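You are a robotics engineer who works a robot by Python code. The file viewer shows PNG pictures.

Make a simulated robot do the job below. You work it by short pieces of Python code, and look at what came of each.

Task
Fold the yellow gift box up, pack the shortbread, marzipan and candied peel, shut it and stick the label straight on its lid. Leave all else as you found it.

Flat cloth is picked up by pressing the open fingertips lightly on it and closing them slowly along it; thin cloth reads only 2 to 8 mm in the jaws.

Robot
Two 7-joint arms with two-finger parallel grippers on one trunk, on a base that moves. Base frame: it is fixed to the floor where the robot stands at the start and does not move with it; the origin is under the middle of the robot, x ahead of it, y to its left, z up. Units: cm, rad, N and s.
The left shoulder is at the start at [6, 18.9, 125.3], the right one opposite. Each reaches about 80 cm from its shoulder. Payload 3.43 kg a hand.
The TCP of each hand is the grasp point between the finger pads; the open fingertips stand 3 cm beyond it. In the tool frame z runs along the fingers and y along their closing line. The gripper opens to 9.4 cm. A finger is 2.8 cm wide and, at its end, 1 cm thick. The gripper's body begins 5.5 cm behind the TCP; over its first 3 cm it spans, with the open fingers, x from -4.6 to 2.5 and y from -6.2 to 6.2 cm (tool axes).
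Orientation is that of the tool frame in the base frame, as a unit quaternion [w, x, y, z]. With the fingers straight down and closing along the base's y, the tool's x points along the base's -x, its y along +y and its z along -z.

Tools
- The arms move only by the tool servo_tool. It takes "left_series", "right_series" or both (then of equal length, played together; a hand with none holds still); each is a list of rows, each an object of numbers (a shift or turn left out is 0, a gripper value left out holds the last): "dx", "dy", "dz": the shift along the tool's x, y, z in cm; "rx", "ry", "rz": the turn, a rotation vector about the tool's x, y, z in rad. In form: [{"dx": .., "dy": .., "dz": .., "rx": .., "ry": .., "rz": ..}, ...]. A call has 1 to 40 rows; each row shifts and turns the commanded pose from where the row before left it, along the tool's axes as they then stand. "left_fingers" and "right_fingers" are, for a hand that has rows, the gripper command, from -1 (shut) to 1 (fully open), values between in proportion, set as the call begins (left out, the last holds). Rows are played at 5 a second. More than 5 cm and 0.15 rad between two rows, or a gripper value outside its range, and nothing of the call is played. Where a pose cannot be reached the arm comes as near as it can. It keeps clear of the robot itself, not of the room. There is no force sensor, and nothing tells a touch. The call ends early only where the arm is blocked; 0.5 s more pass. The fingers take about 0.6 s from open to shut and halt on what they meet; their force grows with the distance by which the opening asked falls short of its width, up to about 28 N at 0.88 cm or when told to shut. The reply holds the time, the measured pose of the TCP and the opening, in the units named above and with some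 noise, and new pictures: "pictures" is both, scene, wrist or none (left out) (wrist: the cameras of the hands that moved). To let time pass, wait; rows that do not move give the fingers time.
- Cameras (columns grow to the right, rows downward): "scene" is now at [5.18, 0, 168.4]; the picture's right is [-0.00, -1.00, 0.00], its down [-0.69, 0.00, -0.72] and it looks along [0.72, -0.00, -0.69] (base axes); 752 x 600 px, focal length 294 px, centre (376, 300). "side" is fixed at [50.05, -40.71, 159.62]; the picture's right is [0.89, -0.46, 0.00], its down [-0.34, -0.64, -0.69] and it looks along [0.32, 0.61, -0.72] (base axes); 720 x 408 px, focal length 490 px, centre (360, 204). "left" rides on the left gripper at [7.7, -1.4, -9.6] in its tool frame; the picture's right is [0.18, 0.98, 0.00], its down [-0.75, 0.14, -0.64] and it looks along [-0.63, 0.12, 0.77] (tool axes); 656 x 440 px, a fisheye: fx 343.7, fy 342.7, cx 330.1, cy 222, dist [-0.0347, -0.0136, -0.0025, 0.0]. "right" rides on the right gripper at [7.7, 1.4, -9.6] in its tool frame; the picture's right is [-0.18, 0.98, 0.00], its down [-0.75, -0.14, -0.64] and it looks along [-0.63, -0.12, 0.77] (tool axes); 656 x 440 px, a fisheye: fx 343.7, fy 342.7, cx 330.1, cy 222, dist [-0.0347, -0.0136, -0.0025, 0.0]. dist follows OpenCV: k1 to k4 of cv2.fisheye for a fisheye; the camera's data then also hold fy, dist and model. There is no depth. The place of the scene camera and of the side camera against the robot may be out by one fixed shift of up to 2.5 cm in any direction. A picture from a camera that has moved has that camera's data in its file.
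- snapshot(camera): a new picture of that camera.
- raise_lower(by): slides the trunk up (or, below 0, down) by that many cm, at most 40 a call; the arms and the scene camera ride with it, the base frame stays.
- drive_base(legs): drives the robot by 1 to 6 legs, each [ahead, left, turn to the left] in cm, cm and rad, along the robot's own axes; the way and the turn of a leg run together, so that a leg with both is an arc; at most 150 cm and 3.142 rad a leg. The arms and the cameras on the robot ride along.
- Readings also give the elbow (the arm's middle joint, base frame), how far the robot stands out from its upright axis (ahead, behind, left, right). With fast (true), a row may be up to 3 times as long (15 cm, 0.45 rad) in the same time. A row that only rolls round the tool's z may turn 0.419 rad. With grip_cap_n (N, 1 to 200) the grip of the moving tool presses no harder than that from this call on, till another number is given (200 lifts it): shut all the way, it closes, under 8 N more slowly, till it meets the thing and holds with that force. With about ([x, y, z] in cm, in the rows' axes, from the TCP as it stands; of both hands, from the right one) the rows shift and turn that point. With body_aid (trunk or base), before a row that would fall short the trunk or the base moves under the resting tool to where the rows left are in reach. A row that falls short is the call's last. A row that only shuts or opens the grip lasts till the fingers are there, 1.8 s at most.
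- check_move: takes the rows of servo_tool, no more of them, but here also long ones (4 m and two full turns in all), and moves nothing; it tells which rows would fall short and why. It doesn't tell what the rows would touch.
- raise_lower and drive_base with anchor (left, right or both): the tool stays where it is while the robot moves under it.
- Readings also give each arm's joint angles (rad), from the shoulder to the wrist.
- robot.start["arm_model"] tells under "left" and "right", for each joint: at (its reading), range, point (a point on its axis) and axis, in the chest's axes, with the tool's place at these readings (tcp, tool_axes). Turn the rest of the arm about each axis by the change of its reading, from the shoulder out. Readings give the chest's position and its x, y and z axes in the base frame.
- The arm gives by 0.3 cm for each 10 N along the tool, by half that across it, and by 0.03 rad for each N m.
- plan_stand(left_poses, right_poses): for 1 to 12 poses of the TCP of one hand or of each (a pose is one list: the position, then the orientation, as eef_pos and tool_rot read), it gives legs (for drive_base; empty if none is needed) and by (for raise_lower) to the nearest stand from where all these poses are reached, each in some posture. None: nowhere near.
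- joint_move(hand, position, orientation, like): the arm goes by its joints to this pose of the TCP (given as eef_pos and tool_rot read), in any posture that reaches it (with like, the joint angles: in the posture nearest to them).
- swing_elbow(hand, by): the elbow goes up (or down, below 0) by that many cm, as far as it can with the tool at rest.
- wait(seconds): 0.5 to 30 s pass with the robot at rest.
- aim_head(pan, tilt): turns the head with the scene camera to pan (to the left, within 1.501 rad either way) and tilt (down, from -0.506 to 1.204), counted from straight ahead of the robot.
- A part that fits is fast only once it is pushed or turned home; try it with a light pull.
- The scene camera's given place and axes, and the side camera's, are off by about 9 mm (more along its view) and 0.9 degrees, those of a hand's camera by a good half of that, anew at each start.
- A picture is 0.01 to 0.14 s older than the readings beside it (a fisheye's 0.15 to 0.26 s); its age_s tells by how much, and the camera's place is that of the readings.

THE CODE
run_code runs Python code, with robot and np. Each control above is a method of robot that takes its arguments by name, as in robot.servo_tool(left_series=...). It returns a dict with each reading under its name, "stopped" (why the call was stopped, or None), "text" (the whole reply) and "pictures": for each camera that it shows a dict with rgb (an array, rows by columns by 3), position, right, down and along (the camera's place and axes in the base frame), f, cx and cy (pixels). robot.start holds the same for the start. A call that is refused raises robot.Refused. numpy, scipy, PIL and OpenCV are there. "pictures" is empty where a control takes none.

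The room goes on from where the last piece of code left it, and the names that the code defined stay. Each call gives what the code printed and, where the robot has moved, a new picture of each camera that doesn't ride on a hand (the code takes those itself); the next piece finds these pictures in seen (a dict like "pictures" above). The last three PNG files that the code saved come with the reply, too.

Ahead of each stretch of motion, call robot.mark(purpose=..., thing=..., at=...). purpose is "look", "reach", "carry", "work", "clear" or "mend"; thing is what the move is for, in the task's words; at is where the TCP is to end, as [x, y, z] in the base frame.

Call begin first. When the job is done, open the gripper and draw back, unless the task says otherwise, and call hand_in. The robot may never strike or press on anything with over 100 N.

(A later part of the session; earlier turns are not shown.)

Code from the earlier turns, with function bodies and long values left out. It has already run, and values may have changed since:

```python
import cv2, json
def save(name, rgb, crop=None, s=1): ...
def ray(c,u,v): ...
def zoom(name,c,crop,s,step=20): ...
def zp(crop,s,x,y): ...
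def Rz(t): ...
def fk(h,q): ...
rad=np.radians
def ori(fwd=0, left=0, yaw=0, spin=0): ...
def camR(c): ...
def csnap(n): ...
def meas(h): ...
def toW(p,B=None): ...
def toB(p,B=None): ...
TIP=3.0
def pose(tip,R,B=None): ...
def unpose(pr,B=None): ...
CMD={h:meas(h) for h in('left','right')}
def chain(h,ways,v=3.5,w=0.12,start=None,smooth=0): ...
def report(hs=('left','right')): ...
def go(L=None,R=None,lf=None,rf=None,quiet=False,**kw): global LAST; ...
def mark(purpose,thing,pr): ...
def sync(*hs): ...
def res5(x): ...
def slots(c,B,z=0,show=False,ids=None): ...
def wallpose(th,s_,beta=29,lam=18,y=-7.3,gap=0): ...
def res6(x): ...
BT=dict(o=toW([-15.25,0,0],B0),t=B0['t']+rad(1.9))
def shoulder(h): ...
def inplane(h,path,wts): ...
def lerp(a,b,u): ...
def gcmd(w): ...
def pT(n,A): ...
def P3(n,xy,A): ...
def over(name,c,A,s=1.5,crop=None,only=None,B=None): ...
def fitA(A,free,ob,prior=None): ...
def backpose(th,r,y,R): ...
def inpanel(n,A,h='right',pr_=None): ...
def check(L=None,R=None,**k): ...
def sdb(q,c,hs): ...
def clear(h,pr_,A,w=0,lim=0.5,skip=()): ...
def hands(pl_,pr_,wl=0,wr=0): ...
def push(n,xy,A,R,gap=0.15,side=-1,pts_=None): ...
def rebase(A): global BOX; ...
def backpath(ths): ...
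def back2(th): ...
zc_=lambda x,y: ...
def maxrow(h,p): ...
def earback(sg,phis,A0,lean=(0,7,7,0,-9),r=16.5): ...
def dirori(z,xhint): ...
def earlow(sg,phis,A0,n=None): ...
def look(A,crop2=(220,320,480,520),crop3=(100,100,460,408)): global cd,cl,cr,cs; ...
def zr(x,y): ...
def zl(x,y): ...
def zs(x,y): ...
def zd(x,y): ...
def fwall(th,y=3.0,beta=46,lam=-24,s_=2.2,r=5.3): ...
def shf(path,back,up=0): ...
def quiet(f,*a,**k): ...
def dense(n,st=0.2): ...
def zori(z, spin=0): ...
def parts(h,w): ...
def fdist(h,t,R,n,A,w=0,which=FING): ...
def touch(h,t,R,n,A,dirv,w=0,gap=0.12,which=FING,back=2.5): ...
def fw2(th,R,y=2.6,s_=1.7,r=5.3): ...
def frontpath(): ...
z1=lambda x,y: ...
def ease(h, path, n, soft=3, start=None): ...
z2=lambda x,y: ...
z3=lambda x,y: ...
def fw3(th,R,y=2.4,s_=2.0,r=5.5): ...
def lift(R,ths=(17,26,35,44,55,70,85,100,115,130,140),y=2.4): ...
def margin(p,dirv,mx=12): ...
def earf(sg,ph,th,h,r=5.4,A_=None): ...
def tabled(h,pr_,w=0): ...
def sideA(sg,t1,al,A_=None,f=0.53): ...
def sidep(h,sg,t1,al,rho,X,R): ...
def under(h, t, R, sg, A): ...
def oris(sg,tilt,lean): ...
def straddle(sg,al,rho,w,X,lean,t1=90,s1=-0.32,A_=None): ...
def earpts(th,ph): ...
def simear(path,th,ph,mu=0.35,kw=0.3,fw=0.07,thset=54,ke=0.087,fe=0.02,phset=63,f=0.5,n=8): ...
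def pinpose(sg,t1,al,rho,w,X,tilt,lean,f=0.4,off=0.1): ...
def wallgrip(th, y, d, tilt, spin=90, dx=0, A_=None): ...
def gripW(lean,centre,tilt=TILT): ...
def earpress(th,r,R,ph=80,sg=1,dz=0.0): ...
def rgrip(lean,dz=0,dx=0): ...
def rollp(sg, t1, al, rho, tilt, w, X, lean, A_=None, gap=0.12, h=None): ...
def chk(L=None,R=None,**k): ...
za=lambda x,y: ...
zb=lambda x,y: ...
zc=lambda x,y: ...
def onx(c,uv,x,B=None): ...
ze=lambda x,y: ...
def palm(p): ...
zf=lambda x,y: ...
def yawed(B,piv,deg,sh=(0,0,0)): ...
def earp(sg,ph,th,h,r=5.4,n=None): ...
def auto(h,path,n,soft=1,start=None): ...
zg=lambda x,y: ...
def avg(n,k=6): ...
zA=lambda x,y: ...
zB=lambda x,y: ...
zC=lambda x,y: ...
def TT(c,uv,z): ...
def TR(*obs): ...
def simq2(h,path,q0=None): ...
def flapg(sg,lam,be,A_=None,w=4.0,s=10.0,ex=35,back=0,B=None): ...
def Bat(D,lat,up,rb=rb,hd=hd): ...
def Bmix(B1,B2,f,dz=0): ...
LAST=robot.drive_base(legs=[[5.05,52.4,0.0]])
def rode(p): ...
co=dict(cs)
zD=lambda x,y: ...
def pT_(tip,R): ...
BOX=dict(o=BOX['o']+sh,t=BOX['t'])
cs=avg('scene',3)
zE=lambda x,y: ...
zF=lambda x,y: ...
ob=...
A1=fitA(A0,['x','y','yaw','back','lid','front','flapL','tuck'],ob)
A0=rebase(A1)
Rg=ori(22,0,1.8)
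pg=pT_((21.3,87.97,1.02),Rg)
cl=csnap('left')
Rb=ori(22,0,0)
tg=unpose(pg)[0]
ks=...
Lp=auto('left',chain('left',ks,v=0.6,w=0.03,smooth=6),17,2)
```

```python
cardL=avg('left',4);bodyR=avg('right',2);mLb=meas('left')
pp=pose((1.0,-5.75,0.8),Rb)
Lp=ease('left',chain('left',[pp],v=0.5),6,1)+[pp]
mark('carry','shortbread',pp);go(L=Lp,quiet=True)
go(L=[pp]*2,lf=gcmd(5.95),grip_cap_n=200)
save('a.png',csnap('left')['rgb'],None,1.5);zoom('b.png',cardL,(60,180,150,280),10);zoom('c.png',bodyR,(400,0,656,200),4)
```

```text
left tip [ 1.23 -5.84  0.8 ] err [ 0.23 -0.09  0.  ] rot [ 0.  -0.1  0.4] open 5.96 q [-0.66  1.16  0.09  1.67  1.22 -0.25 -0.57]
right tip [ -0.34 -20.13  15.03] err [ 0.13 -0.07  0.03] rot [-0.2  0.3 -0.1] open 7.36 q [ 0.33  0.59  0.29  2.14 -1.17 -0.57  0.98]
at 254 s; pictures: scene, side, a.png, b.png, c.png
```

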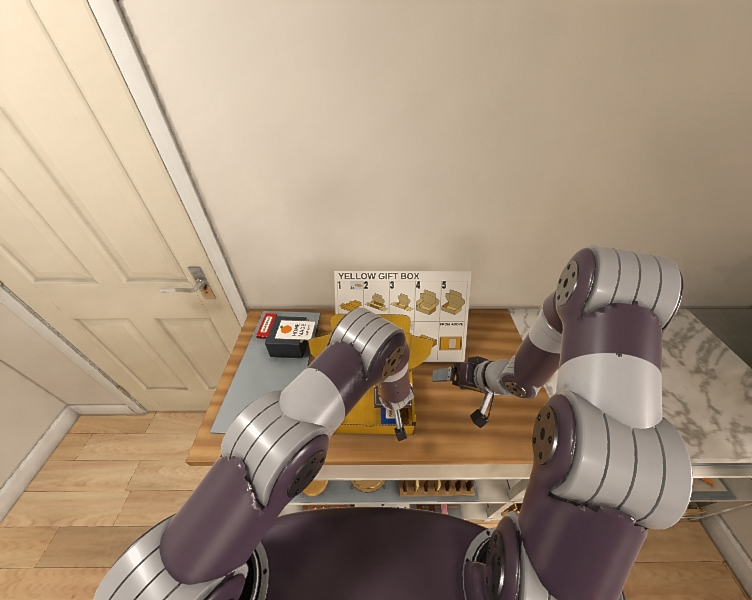

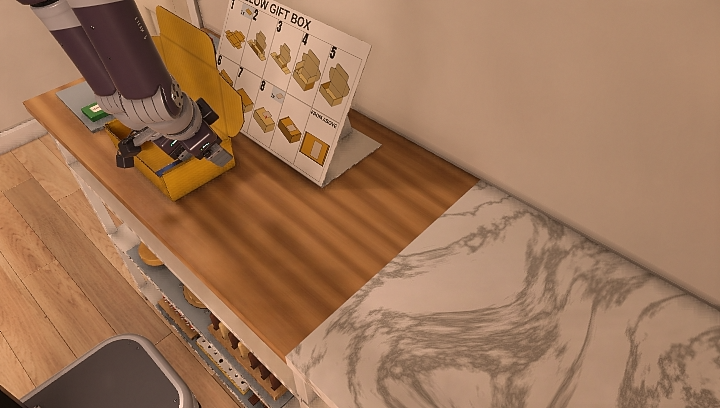

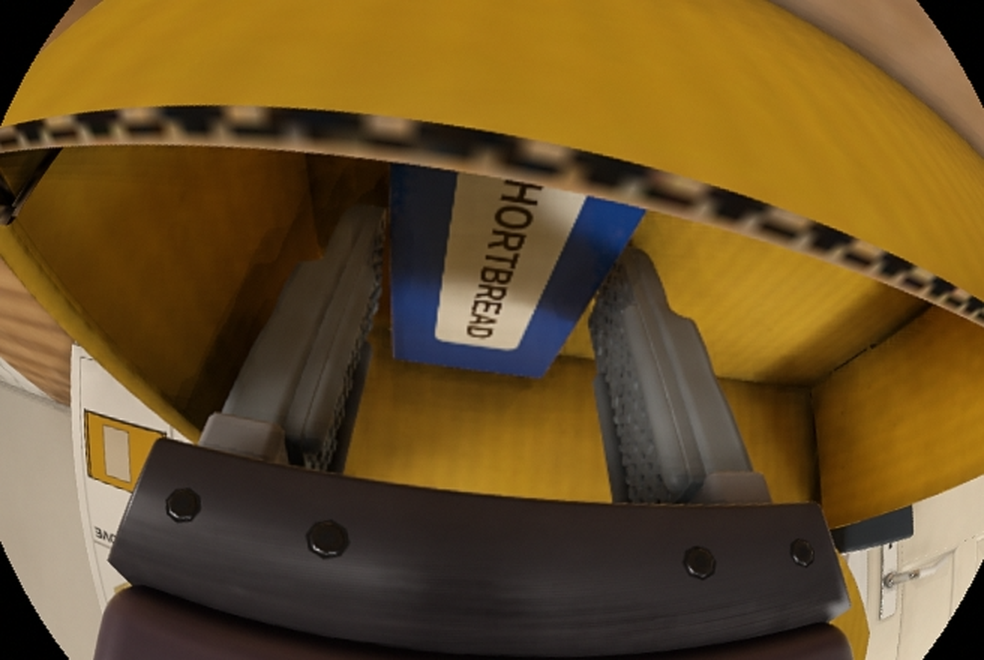

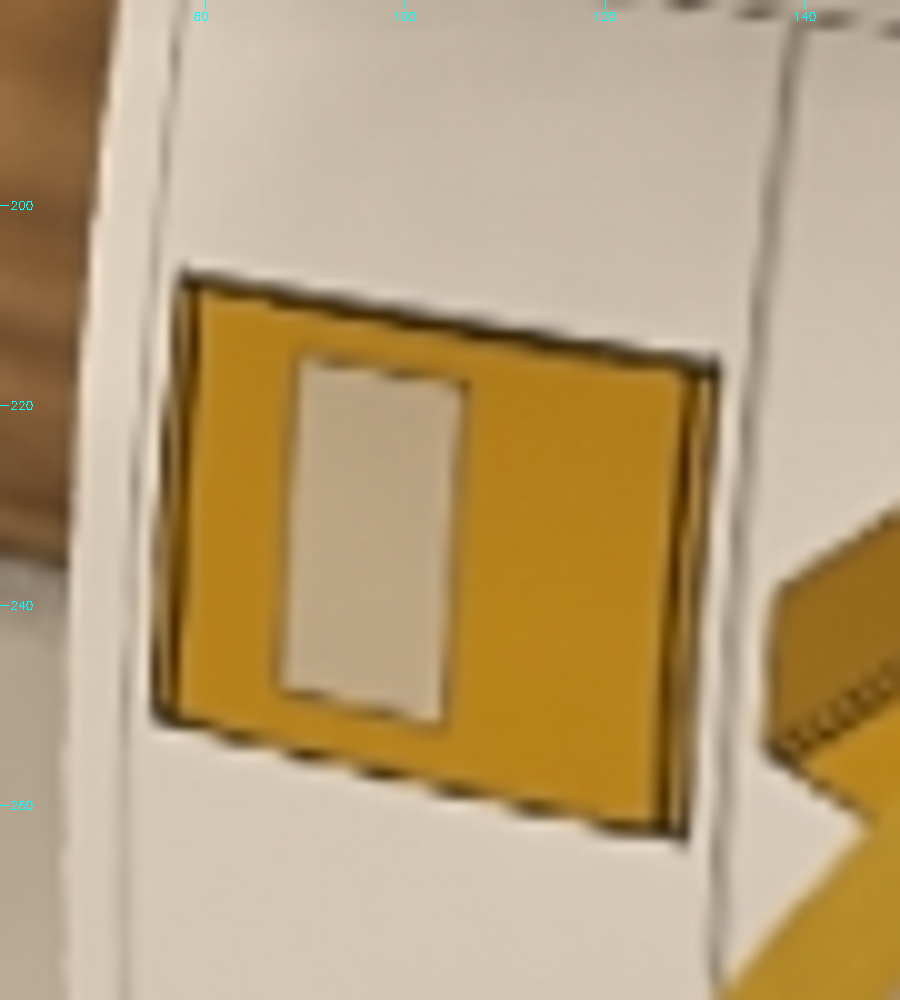

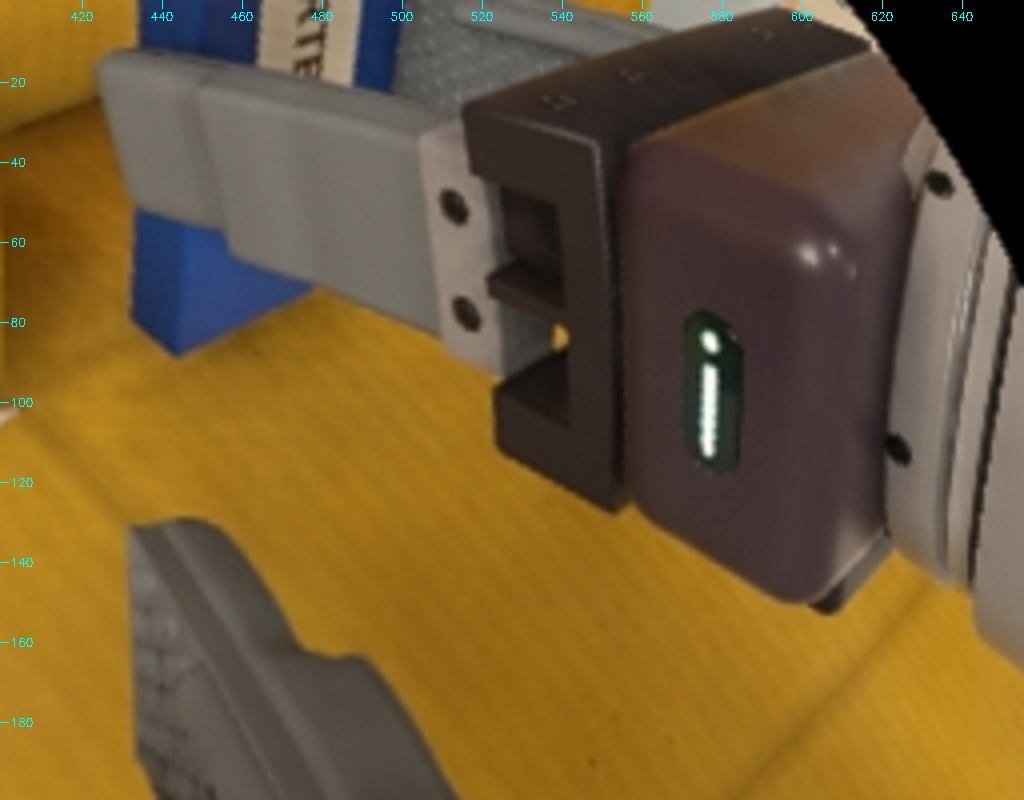

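```python
zH=lambda x,y: zp((60,180),10,x,y)
def und(c,uv):
    o,d=ray(c,*uv);d=d@camR(c);return d[:2]/d[2]
src=np.array([und(cardL,zH(*p)) for p in[(181,272),(720,362),(686,842),(154,716)]],np.float32)
dst=np.array([[-7.75,-11.8],[-7.75,11.8],[7.75,11.8],[7.75,-11.8]],np.float32)
H=cv2.getPerspectiveTransform(src,dst)
print('label on lid',cv2.perspectiveTransform(np.array([[und(cardL,zH(*p)) for p in[(298,355),(468,382),(446,728),(280,685)]]],np.float32),H).round(1))
zI=lambda x,y: zp((400,0),4,x,y)
def intool(uv,ax,val):
    o,d=ray(bodyR,*uv);o=(o-mLb[0])@mLb[1];d=d@mLb[1];return (o+d*(val-o[ax])/d[ax]).round(2)
for nm,p,x in(('rail front cam side',(466,104),2.3),('rail back cam side',(597,145),2.3),('rail front blk side',(495,438),-2.3),('rail back',(615,513),-2.3),('house front',(630,150),2.5),('house corner',(790,200),2.5),('house far',(790,603),-2.5),('tip',(100,62),1.32),('root',(420,135),1.5)):
    print(nm,intool(zI(*p),0,x),intool(zI(*p),1,-4.4))
# marzipan grasp
DISP=(np.array([37.6,80.2,3.9]),np.array([6.0,5.35,3.75]),rad(-2.5))
def dispd(h,p,w):
    G=np.array([[a,b,c] for a in np.linspace(-1,1,5) for b in np.linspace(-1,1,9) for c in np.linspace(-1,1,7)]);out={}
    for k,(c,hs) in parts(h,w).items():
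        q=(toB((c+G*hs)@p[1].T+p[0],BT)-DISP[0])@Rz(DISP[2]);out[k]=round(float(sdb(q,np.zeros(3),DISP[1]).min()),1)
    return sorted(out.items(),key=lambda t:t[1])[:3]
for ln,tl,off,w in((40,0,0.8,6.5),(40,4,0.6,6.2),(36,4,0.6,6.2),(32,4,0.6,6.2),(40,6,0.3,5.6)):
    R=Rz(rad(-2.9))@oris(1,tl,ln);p=pT_((45.4,90.15+off,0.3+0.15+1.32*np.sin(rad(ln))+w/2*np.sin(rad(tl))),R)
    ks=[pose((-1,-5,10),Rb),pose((0,22,13),oris(1,0,32)),pT_((33,92,9),R),p]
    Q,e_,dq=simq2('left',chain('left',[k+(8,) for k in ks]))
    print(ln,tl,dispd('left',p,w),e_,dq,Q[-1].round(2));check(L=chain('left',[k+(8,) for k in ks]))
```

```text
label on lid [[[-5.7 -5.8]
  [-5.8  1.8]
  [ 5.7  1.8]
  [ 5.6 -5.7]]]
rail front cam side [ 2.3  -5.26 -5.74] [ 1.95 -4.4  -5.04]
rail back cam side [ 2.3  -5.3  -7.53] [ 1.93 -4.4  -6.93]
rail front blk side [-2.3  -4.96 -5.44] [-2.75 -4.4  -4.97]
rail back [-2.3  -5.15 -7.53] [-2.9  -4.4  -7.03]
house front [ 2.5  -5.62 -8.16] [ 2.   -4.4  -7.39]
house corner [ 2.5  -5.3  -9.87] [ 2.14 -4.4  -9.46]
house far [-2.5  -4.61 -9.88] [-2.66 -4.4  -9.79]
tip [ 1.32 -4.22  2.44] [ 1.4  -4.4   2.19]
root [ 1.5  -4.74 -4.5 ] [ 1.34 -4.4  -4.2 ]
40 0 [('root-', 0.4), ('body', 0.4), ('mid-', 0.8)] 2.05 0.34 [ 0.35  1.92 -0.21  0.34 -2.58 -0.44  2.32]
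left hand would fall short: row 31, 32 (row 31: the arm is stretched; short by 0.8 cm and 0.0 rad; the last pose is in reach with the trunk moved by -10.0 cm; with body_aid the robot looks for a place from which the rows are in reach)
40 4 [('body', 0.5), ('root-', 0.7), ('mid-', 0.9)] 2.26 0.34 [ 0.37  1.92 -0.21  0.34 -2.49 -0.48  2.29]
left hand would fall short: row 31, 32 (row 31: the arm is stretched; short by 1.3 cm and 0.0 rad; the last pose is in reach with the trunk moved by -15.0 cm; with body_aid the robot looks for a place from which the rows are in reach)
36 4 [('body', 0.6), ('root-', 0.7), ('mid-', 0.9)] 2.79 0.37 [ 0.36  1.9  -0.21  0.34 -2.6  -0.52  2.39]
left hand would fall short: row 30, 31, 32 (row 30: the arm is stretched; short by 0.4 cm and 0.0 rad; no clear posture reaches the last pose from here; it does with the base 10.0 cm ahead and 0.0 to the left; with body_aid the robot looks for a place from which the rows are in reach)
32 4 [('body', 0.6), ('root-', 0.7), ('mid-', 0.9)] 3.35 0.46 [ 0.35  1.89 -0.21  0.34 -2.69 -0.56  2.48]
left hand would fall short: row 30, 31, 32 (row 30: the arm is stretched; short by 1.5 cm and 0.0 rad; no clear posture reaches the last pose from here; it does with the base 10.0 cm ahead and 0.0 to the left and the trunk moved by -15.0; with body_aid the robot looks for a place from which the rows are in reach)
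40 6 [('body', 0.4), ('mid-', 0.9), ('root-', 0.9)] 2.32 0.4 [ 0.37  1.92 -0.21  0.34 -2.46 -0.5   2.28]
left hand would fall short: row 31, 32 (row 31: the arm is stretched; short by 1.4 cm and 0.0 rad; the last pose is in reach with the trunk moved by -15.0 cm; with body_aid the robot looks for a place from which the rows are in reach)
at 254 s; pictures: scene, side
```

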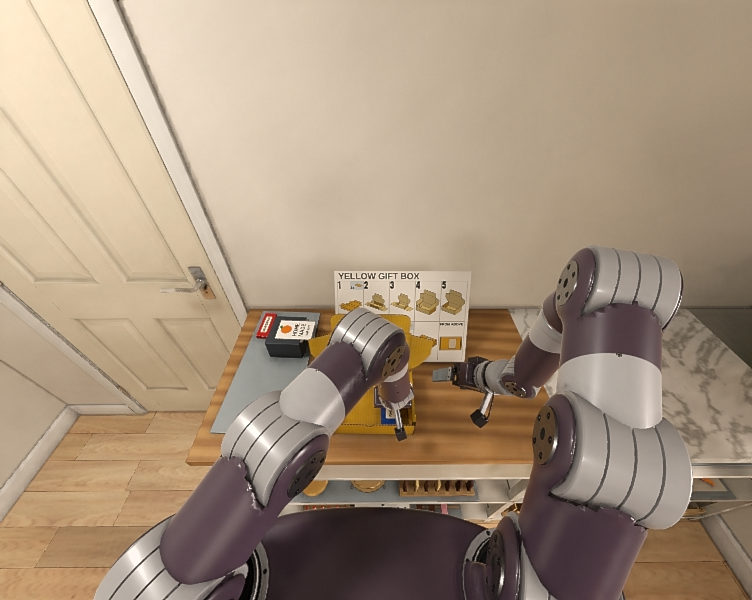

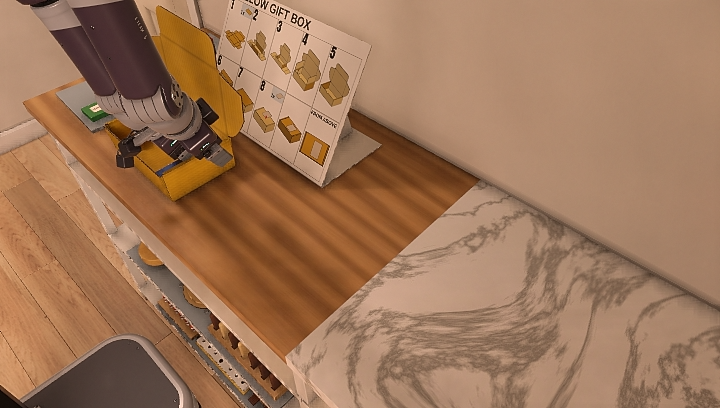

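```python
Rc_=np.array(LAST['chest axes']).T;pc_=np.array(LAST['chest position'])
qn=np.array(LAST['left_joint angles']);f_=fk('left',qn);mW=meas('left');wr=pc_+Rc_@f_[2][5];wt=(wr-mW[0])@mW[1];print('wrist in tool',wt.round(1))
shl=pc_+Rc_@f_[2][1];print(toB(shl,BT))
def wd(p): return round(float(np.linalg.norm(p[0]+p[1]@wt-shl)),1)
print('ref',wd(pT_((45.4,90.95,1.3),Rz(rad(-2.9))@oris(1,0,40))))
res=[]
for tx in(42.8,43.4):
  for ln in(38,41):
    for yw,tl,off in((-2.9,0,0.8),(-6,0,0.6),(-9,0,0.5),(-9,0,0.9),(-6,3,0.6),(-12,0,0.5)):
        w=4.05+2*off+0.8+2.8*np.sin(rad(abs(yw+2.9)))
        R=Rz(rad(yw))@oris(1,tl,ln);p=pT_((tx,90.25+off,0.3+0.1+1.32*np.sin(rad(ln))+w/2*np.sin(rad(tl))),R)
        print(tx,ln,yw,tl,off,round(w,1),dispd('left',p,w),wd(p))
```

```text
wrist in tool [  0.3  -0.1 -20.5]
[-24.64386492  71.58857055  40.00214799]
ref 61.9
42.8 38 -2.9 0 0.8 6.4 [('root-', 0.4), ('body', 0.4), ('mid-', 0.8)] 60.1
42.8 38 -6 0 0.6 6.2 [('root-', 0.5), ('body', 0.5), ('mid-', 0.8)] 60.3
42.8 38 -9 0 0.5 6.1 [('root-', 0.6), ('body', 0.7), ('mid-', 0.8)] 60.7
42.8 38 -9 0 0.9 6.9 [('root-', 0.6), ('mid-', 0.8), ('body', 1.1)] 60.8
42.8 38 -6 3 0.6 6.2 [('body', 0.8), ('mid-', 0.9), ('root-', 0.9)] 60.7
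42.8 38 -12 0 0.5 6.3 [('mid-', 0.7), ('root-', 0.7), ('body', 1.0)] 61.0
42.8 41 -2.9 0 0.8 6.4 [('root-', 0.4), ('body', 0.4), ('house', 0.7)] 59.5
42.8 41 -6 0 0.6 6.2 [('root-', 0.5), ('body', 0.5), ('mid-', 0.8)] 59.8
42.8 41 -9 0 0.5 6.1 [('root-', 0.7), ('body', 0.7), ('mid-', 0.8)] 60.2
42.8 41 -9 0 0.9 6.9 [('root-', 0.7), ('mid-', 0.8), ('body', 1.1)] 60.3
42.8 41 -6 3 0.6 6.2 [('body', 0.8), ('mid-', 0.9), ('root-', 0.9)] 60.2
42.8 41 -12 0 0.5 6.3 [('mid-', 0.8), ('root-', 0.8), ('body', 1.0)] 60.6
43.4 38 -2.9 0 0.8 6.4 [('root-', 0.4), ('body', 0.4), ('mid-', 0.9)] 60.6
43.4 38 -6 0 0.6 6.2 [('root-', 0.5), ('body', 0.5), ('mid-', 0.8)] 60.9
43.4 38 -9 0 0.5 6.1 [('root-', 0.7), ('body', 0.7), ('mid-', 0.8)] 61.2
43.4 38 -9 0 0.9 6.9 [('root-', 0.7), ('mid-', 0.8), ('body', 1.1)] 61.3
43.4 38 -6 3 0.6 6.2 [('root-', 0.9), ('body', 0.9), ('mid-', 1.0)] 61.2
43.4 38 -12 0 0.5 6.3 [('mid-', 0.8), ('root-', 0.8), ('body', 1.0)] 61.6
43.4 41 -2.9 0 0.8 6.4 [('root-', 0.4), ('body', 0.4), ('house', 0.8)] 60.1
43.4 41 -6 0 0.6 6.2 [('body', 0.5), ('root-', 0.6), ('mid-', 0.8)] 60.3
43.4 41 -9 0 0.5 6.1 [('root-', 0.7), ('body', 0.7), ('mid-', 0.8)] 60.7
43.4 41 -9 0 0.9 6.9 [('root-', 0.7), ('mid-', 0.8), ('body', 1.1)] 60.8
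43.4 41 -6 3 0.6 6.2 [('root-', 0.9), ('body', 0.9), ('mid-', 1.0)] 60.7
43.4 41 -12 0 0.5 6.3 [('mid-', 0.8), ('root-', 0.8), ('body', 1.0)] 61.1
at 254 s; pictures: none, as the robot has not moved
```

```python
Rm=Rz(rad(-9))@oris(1,0,46);wm=6.2
pm=pT_((43.3,90.7,1.38),Rm);print(dispd('left',pm,wm),wd(pm))
pre=pT_((37.6,91.9,6.3),Rm)
ks=[pose((0.6,-5.6,4.5),Rb),pose((-0.5,-3.5,10.5),ori(24,0,0)),pose((-0.5,14,13),ori(30,0,-2)),pT_((20,86,12.5),Rz(rad(-6))@oris(1,0,40)),pT_((31,92,9.5),Rm),pre]
Lp=auto('left',chain('left',ks,v=0.6,w=0.03,smooth=6),21,2)
Lq=chain('left',[pm],start=Lp[-1],v=1.3)
print([clear('left',p,A0,wm,0.5) for p in Lp[:12]],[dispd('left',p,wm)[0] for p in Lp[12:]+Lq])
Q,e_,dq=simq2('left',Lp+Lq);print(e_,dq,Q[-1].round(2),maxrow('left',Lp));r_=chk(L=Lp+Lq)
if 'every' in r_:
    mark('reach','marzipan',pm);go(L=Lp,lf=gcmd(wm))
    cl=avg('left',3);cs=avg('scene',3);zoom('a.png',cl,(0,0,656,440),2);zoom('b.png',cs,(220,290,430,450),5)
```

```text
[('mid-', 0.7), ('root-', 0.7), ('body', 0.7)] 59.9
[[], [], [], [], [], [], [], [], [], [], [], []] [('tip+', 13.5), ('tip+', 12.7), ('tip-', 11.6), ('tip-', 8.8), ('tip-', 6.1), ('tip-', 3.8), ('tip-', 2.3), ('mid-', 1.9), ('mid-', 1.8), ('mid-', 1.6), ('mid-', 1.4), ('mid-', 1.2), ('mid-', 1.1), ('mid-', 0.9), ('mid-', 0.7)]
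0.43 0.28 [ 0.41  1.95 -0.21  0.34 -2.24 -0.5   1.91] (np.float64(3.48), np.float64(0.033))
every row is in reach
left tip [22.54 39.58  6.57] err [-0.18  0.07  0.27] rot [-0.  -0.2  0.2] open 6.19 q [ 0.48  1.39 -0.02  1.14 -1.41 -0.44  0.94]
right tip [ -0.42 -19.96  15.  ] err [0.05 0.1  0.  ] rot [-0.4  0.3 -0.1] open 7.36 q [ 0.33  0.57  0.33  2.13 -1.17 -0.57  0.98]
at 259 s; pictures: scene, side, a.png, b.png
```

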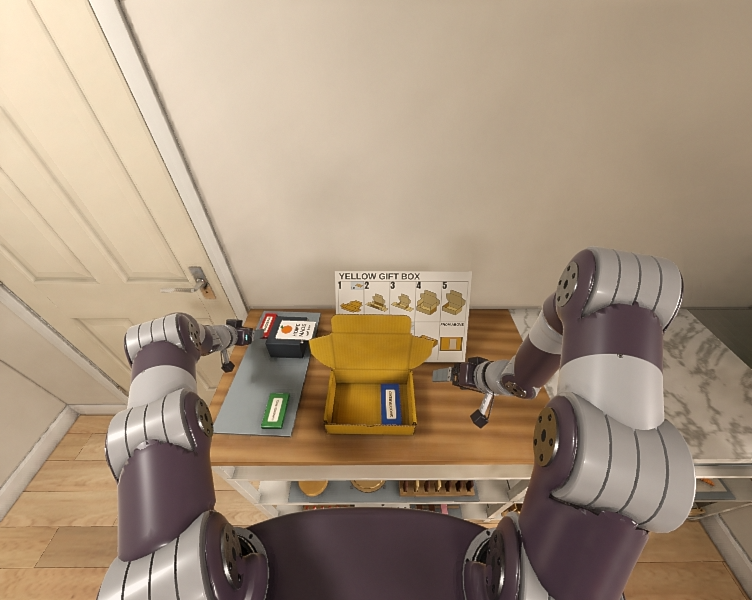

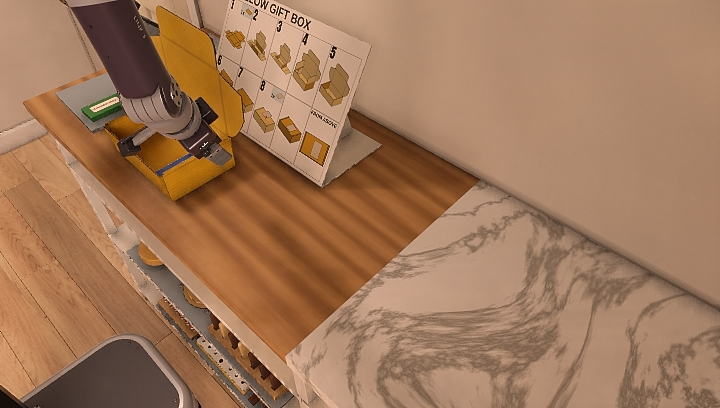

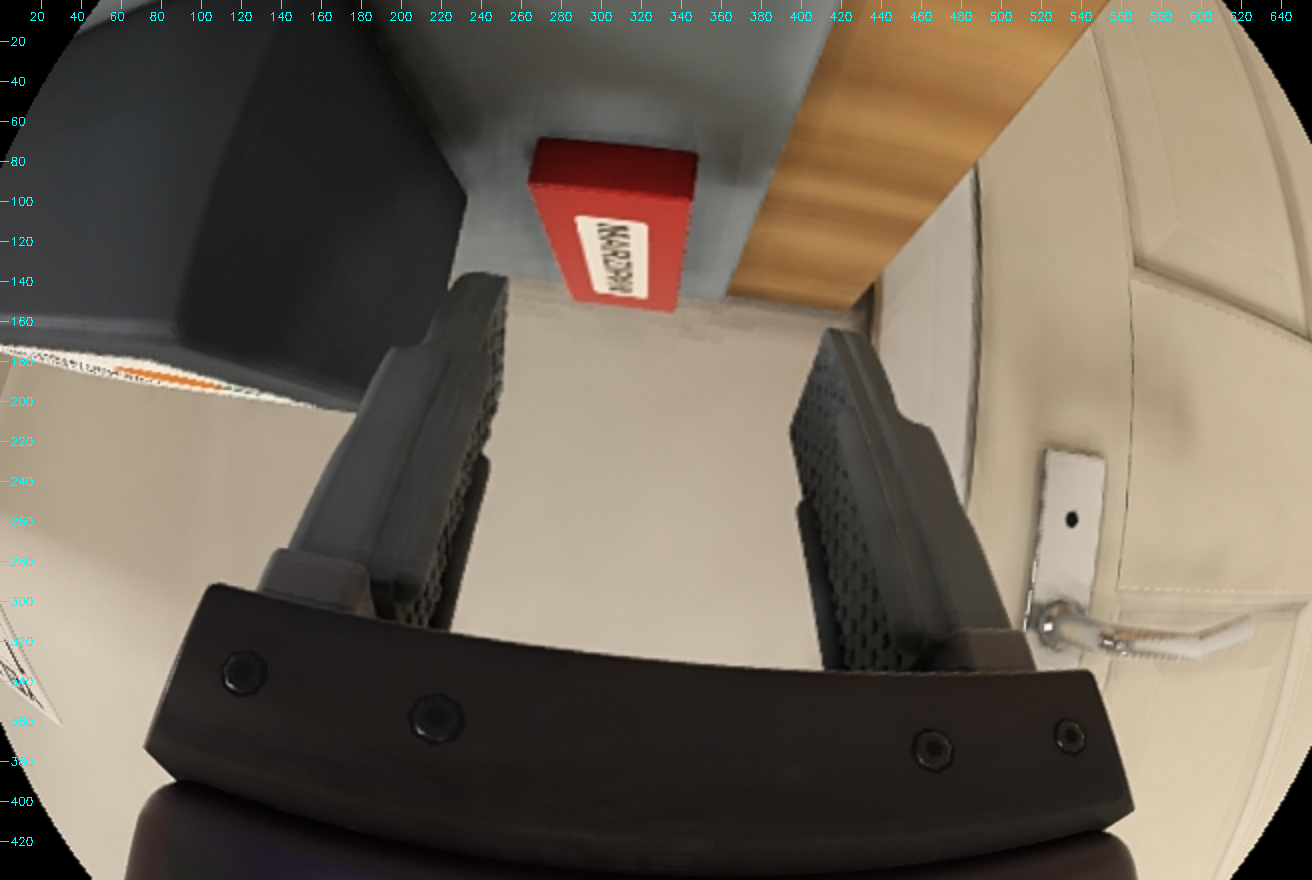

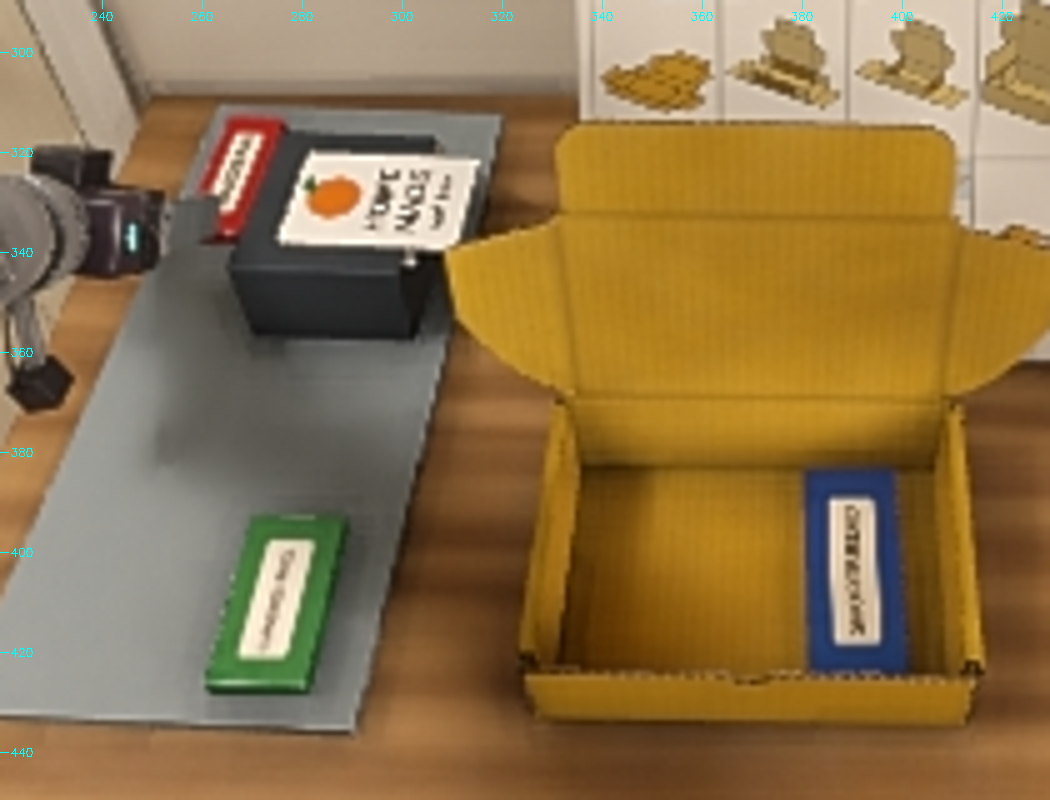

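```python
import inspect
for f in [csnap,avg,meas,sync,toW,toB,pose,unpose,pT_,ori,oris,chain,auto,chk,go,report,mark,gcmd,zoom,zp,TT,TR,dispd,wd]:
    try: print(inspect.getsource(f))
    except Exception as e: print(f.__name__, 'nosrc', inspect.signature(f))
print(BOX,BT,A0)
print(zE)
cl=avg('left',3); cs=avg('side',3) 
```

```text
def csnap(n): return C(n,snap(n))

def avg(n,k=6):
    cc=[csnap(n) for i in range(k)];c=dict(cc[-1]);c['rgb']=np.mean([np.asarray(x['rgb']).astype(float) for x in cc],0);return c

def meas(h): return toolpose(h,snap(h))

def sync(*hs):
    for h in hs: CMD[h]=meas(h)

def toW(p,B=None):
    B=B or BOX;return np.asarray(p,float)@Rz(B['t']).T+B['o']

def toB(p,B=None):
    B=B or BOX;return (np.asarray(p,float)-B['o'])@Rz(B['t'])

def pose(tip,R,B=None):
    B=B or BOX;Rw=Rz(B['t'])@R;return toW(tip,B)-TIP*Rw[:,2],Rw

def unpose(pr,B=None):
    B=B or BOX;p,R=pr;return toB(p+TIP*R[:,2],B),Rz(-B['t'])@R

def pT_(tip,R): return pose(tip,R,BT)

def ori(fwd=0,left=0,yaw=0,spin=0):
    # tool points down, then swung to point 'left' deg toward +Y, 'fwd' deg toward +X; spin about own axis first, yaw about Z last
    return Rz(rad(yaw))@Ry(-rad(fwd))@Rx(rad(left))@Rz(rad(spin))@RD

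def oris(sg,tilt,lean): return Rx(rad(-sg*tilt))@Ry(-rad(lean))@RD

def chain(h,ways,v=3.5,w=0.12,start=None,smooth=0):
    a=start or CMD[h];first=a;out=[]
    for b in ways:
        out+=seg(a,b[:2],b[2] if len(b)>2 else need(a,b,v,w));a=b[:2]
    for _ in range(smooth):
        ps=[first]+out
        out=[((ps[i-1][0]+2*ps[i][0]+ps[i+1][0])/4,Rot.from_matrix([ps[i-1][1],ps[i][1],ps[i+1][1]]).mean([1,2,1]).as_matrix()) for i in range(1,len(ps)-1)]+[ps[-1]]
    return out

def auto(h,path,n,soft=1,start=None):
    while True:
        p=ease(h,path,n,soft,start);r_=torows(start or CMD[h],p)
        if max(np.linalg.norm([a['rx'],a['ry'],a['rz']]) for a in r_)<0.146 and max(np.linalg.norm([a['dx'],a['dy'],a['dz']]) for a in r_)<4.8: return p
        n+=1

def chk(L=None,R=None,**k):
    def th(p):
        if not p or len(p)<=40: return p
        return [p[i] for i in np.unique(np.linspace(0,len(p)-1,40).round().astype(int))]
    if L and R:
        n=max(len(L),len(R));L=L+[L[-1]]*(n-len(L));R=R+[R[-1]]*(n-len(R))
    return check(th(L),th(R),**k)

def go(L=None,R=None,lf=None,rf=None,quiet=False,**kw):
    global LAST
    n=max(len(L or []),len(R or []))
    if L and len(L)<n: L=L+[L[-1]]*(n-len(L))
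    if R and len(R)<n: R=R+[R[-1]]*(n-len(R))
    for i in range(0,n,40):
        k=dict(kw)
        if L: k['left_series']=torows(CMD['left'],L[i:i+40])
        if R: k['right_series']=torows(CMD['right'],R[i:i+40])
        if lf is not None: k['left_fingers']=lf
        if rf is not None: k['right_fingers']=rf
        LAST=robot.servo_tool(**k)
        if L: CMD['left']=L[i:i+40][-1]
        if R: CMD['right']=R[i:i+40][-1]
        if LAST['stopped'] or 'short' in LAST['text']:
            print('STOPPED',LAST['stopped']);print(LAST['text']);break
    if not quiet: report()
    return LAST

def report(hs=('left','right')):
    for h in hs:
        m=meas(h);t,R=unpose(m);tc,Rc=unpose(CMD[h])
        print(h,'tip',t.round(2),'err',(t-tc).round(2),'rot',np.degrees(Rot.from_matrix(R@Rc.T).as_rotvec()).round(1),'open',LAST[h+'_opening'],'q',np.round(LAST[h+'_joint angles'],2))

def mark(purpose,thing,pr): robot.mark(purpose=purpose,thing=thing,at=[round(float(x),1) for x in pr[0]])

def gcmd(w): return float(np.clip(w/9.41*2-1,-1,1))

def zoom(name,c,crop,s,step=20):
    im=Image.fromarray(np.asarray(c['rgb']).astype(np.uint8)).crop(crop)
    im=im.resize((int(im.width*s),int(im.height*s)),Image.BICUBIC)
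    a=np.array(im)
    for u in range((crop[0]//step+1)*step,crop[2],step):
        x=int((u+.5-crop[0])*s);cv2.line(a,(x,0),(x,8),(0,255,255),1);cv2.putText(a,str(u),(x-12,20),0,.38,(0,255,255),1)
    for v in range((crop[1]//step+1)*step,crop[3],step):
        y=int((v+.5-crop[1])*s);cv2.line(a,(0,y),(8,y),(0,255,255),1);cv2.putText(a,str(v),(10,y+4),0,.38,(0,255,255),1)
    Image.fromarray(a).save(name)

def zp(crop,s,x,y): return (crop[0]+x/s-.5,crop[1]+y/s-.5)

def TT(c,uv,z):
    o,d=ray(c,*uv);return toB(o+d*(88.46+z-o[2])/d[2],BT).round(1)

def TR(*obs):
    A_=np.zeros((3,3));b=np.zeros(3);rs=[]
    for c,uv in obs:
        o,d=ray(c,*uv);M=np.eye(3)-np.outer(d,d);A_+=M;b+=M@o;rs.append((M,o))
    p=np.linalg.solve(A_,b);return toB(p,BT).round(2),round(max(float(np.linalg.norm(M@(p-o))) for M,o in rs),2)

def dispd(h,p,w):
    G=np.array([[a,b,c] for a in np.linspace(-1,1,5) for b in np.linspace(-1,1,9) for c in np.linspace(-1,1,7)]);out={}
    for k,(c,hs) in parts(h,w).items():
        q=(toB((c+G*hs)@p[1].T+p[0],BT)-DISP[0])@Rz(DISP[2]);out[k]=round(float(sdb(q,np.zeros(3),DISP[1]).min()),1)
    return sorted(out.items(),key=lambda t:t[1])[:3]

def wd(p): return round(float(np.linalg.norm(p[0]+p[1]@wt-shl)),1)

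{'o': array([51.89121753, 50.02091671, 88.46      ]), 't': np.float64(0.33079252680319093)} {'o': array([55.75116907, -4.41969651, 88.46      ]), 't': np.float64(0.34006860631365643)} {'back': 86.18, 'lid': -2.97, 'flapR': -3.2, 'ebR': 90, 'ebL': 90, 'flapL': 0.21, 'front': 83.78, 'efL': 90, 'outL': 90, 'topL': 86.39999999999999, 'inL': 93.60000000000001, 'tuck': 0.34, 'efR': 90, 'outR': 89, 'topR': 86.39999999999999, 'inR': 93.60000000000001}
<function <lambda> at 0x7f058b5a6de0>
at 259 s; pictures: none, as the robot has not moved
```

```python
zoom('a.png',cl,(0,0,656,440),2)
zoom('b.png',cs,(0,0,720,408),2)
sc=avg('scene',3)
zoom('c.png',sc,(150,150,550,500),3)
print(TIP)
```

```text
3.0
at 259 s; pictures: a.png, b.png, c.png
```

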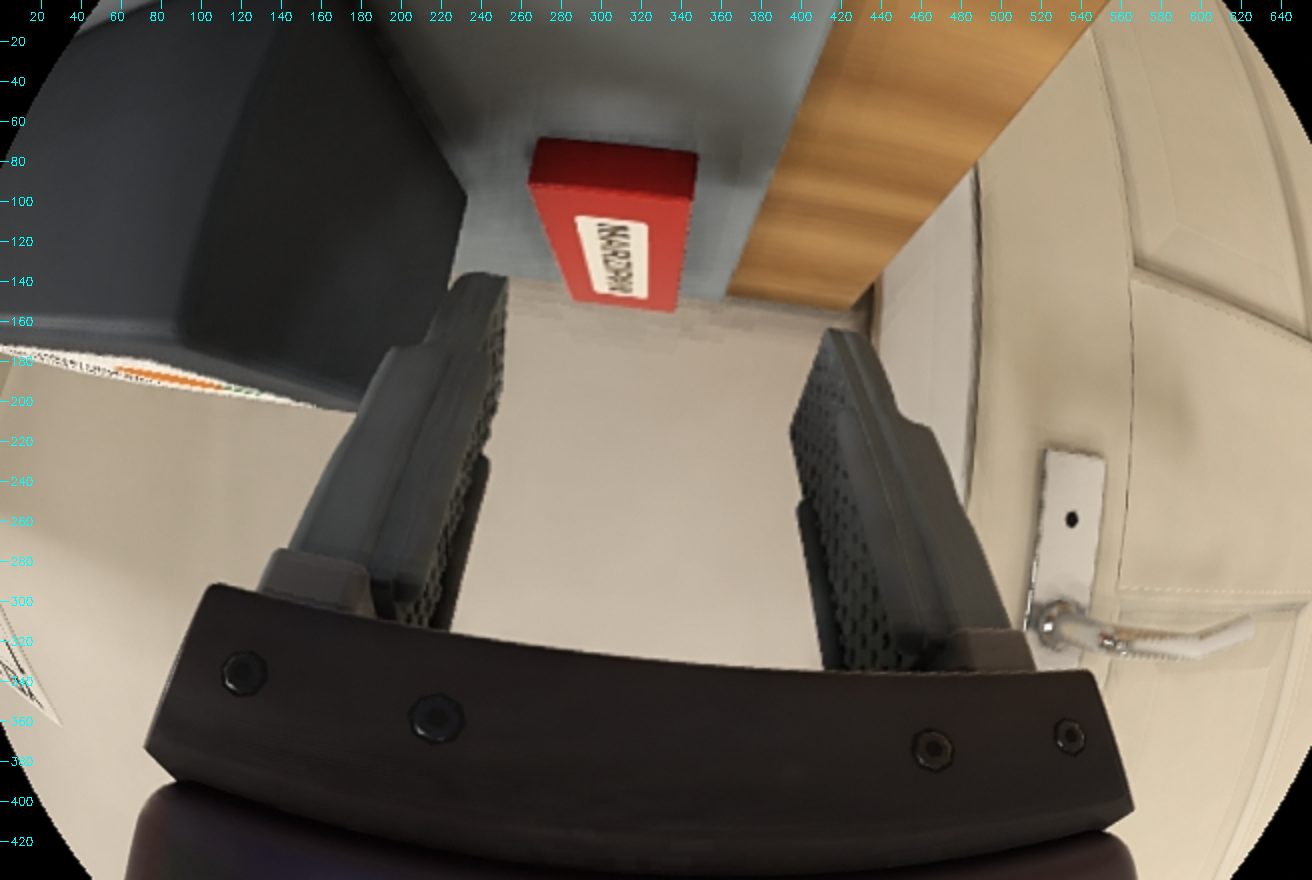

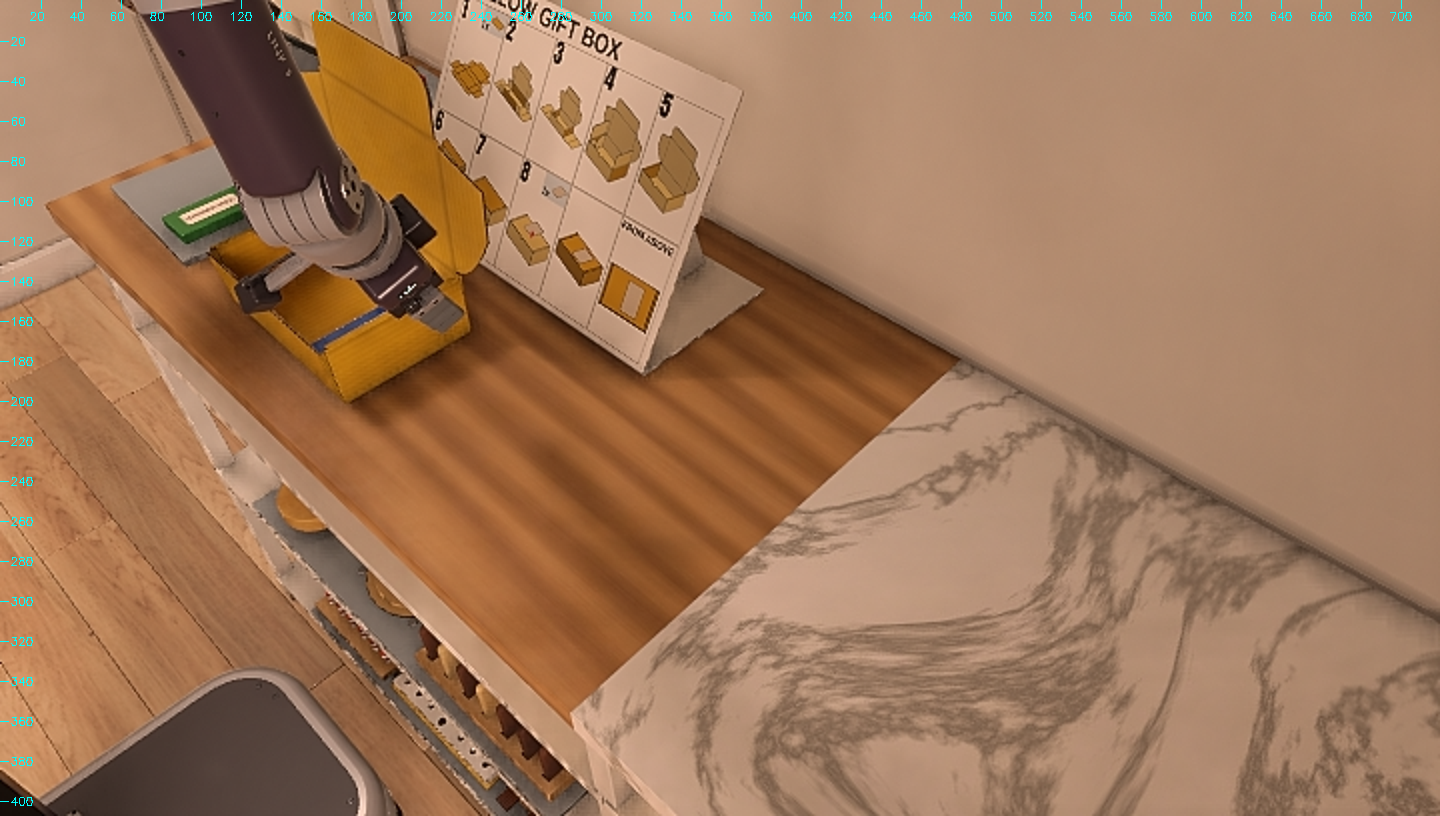

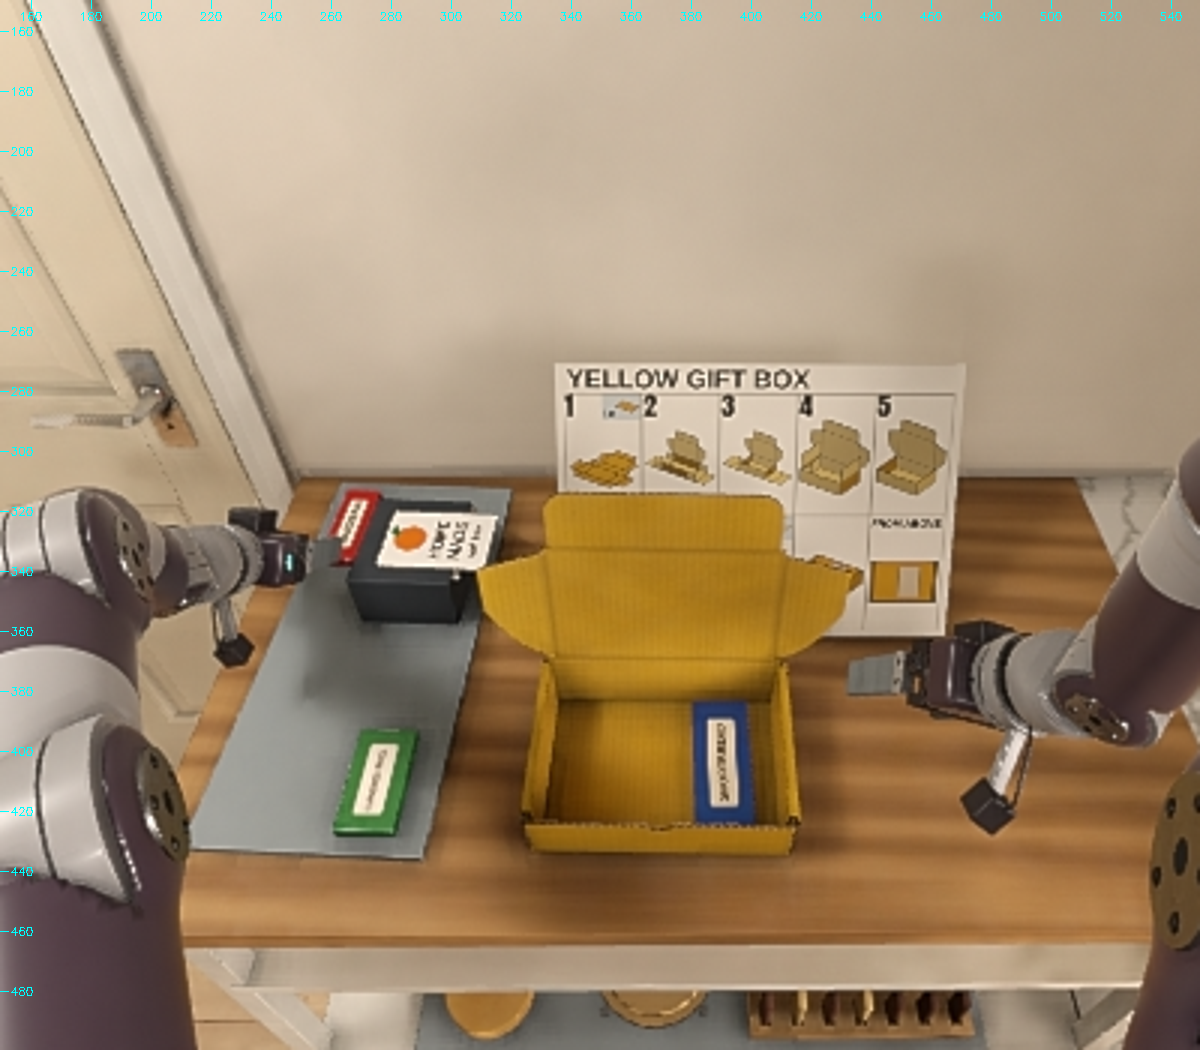

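```python
z2=lambda x,y:(x/2-.5,y/2-.5)
for nm,xy,z in [('nearR top',(528,183),1.9),('nearL top',(694,197),1.9),('farR top',(572,302),1.9),('farL top',(676,312),1.9),('nearR bot',(538,138),0.3),('nearL bot',(697,153),0.3),('disp farL bot',(467,197),0.3),('disp farL top',(430,325),7.6)]:
    print(nm,TT(cl,z2(*xy),z))
print(DISP)
print(len(Lq),[unpose(p,BT)[0].round(2) for p in Lq])
for p in Lq: print(dispd('left',p,6.2),wd(p))
print(chk(L=Lq))
print(unpose(meas('left'),BT)[0])
```

```text
nearR top [39.9 87.8  1.9]
nearL top [40.  92.2  1.9]
farR top [51.5 87.2  1.9]
farL top [51.4 91.6  1.9]
nearR bot [40.3 87.7  0.3]
nearL bot [40.5 92.1  0.3]
disp farL bot [44.7 84.3  0.3]
disp farL top [32.4 89.2  7.6]
(array([37.6, 80.2,  3.9]), array([6.  , 5.35, 3.75]), np.float64(-0.04363323129985824))
6 [array([38.55, 91.7 ,  5.48]), array([39.5 , 91.5 ,  4.66]), array([40.45, 91.3 ,  3.84]), array([41.4 , 91.1 ,  3.02]), array([42.35, 90.9 ,  2.2 ]), array([43.3 , 90.7 ,  1.38])]
[('mid-', 1.6), ('tip-', 2.0), ('root-', 2.3)] 54.8
[('mid-', 1.4), ('root-', 1.7), ('tip-', 1.9)] 55.8
[('mid-', 1.2), ('root-', 1.4), ('body', 1.4)] 56.8
[('mid-', 1.1), ('root-', 1.1), ('body', 1.2)] 57.8
[('mid-', 0.9), ('root-', 0.9), ('body', 1.0)] 58.8
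[('mid-', 0.7), ('root-', 0.7), ('body', 0.7)] 59.9
left hand would fall short: row 6 (row 6: the arm is stretched; short by 0.3 cm and 0.0 rad; the last pose is in reach with the trunk moved by -5.0 cm; with body_aid the robot looks for a place from which the rows are in reach)
left hand would fall short: row 6 (row 6: the arm is stretched; short by 0.3 cm and 0.0 rad; the last pose is in reach with the trunk moved by -5.0 cm; with body_aid the robot looks for a place from which the rows are in reach)
[37.42518097 91.97487825  6.57100432]
at 259 s; pictures: scene, side
```

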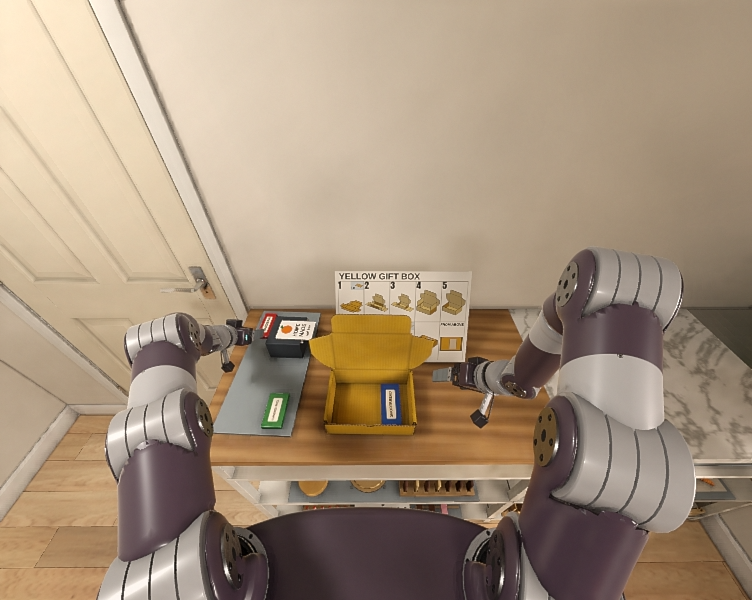

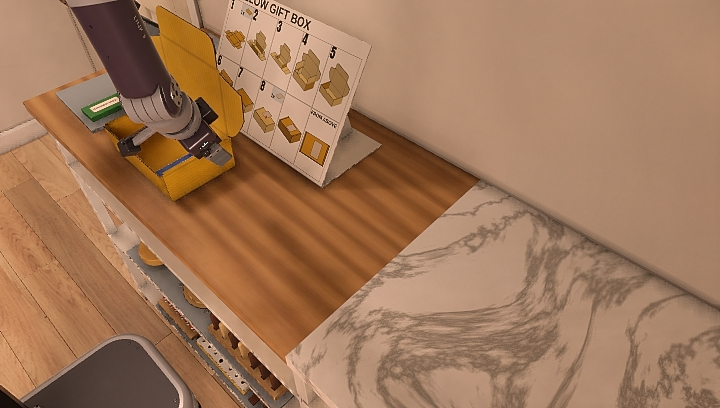

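```python
print(toB(cl['position'],BT))
def onX(c,uv,X):
    o,d=ray(c,*uv);o=toB(o,BT);d=d@Rz(BT['t']);return (o+d*(X-o[0])/d[0]).round(2)
g=np.clip((cl['rgb']/255)**0.5*255,0,255)
zoom('a.png',dict(rgb=g),(0,0,380,240),3.6)
zoom('c.png',sc,(245,300,335,370),12,10)
for xy in [(467,197),(455,260),(445,290)]: print(onX(cl,z2(*xy),43.5))
for xy in [(180,320),(200,200),(270,10)]: print(onX(cl,z2(*xy),31.9))
for xy in [(467,197),(420,120),(375,40)]: print(TT(cl,z2(*xy),0.3))
```

```text
[23.99757614 92.80318646  9.41592536]
[43.5  84.77  0.81]
[43.5  84.85  3.03]
[43.5  84.72  4.04]
[31.9  84.93  7.86]
[31.9  84.62  5.84]
[31.9  84.36  1.8 ]
[44.7 84.3  0.3]
[39.3 84.5  0.3]
[35.3 84.8  0.3]
at 259 s; pictures: a.png, c.png
```

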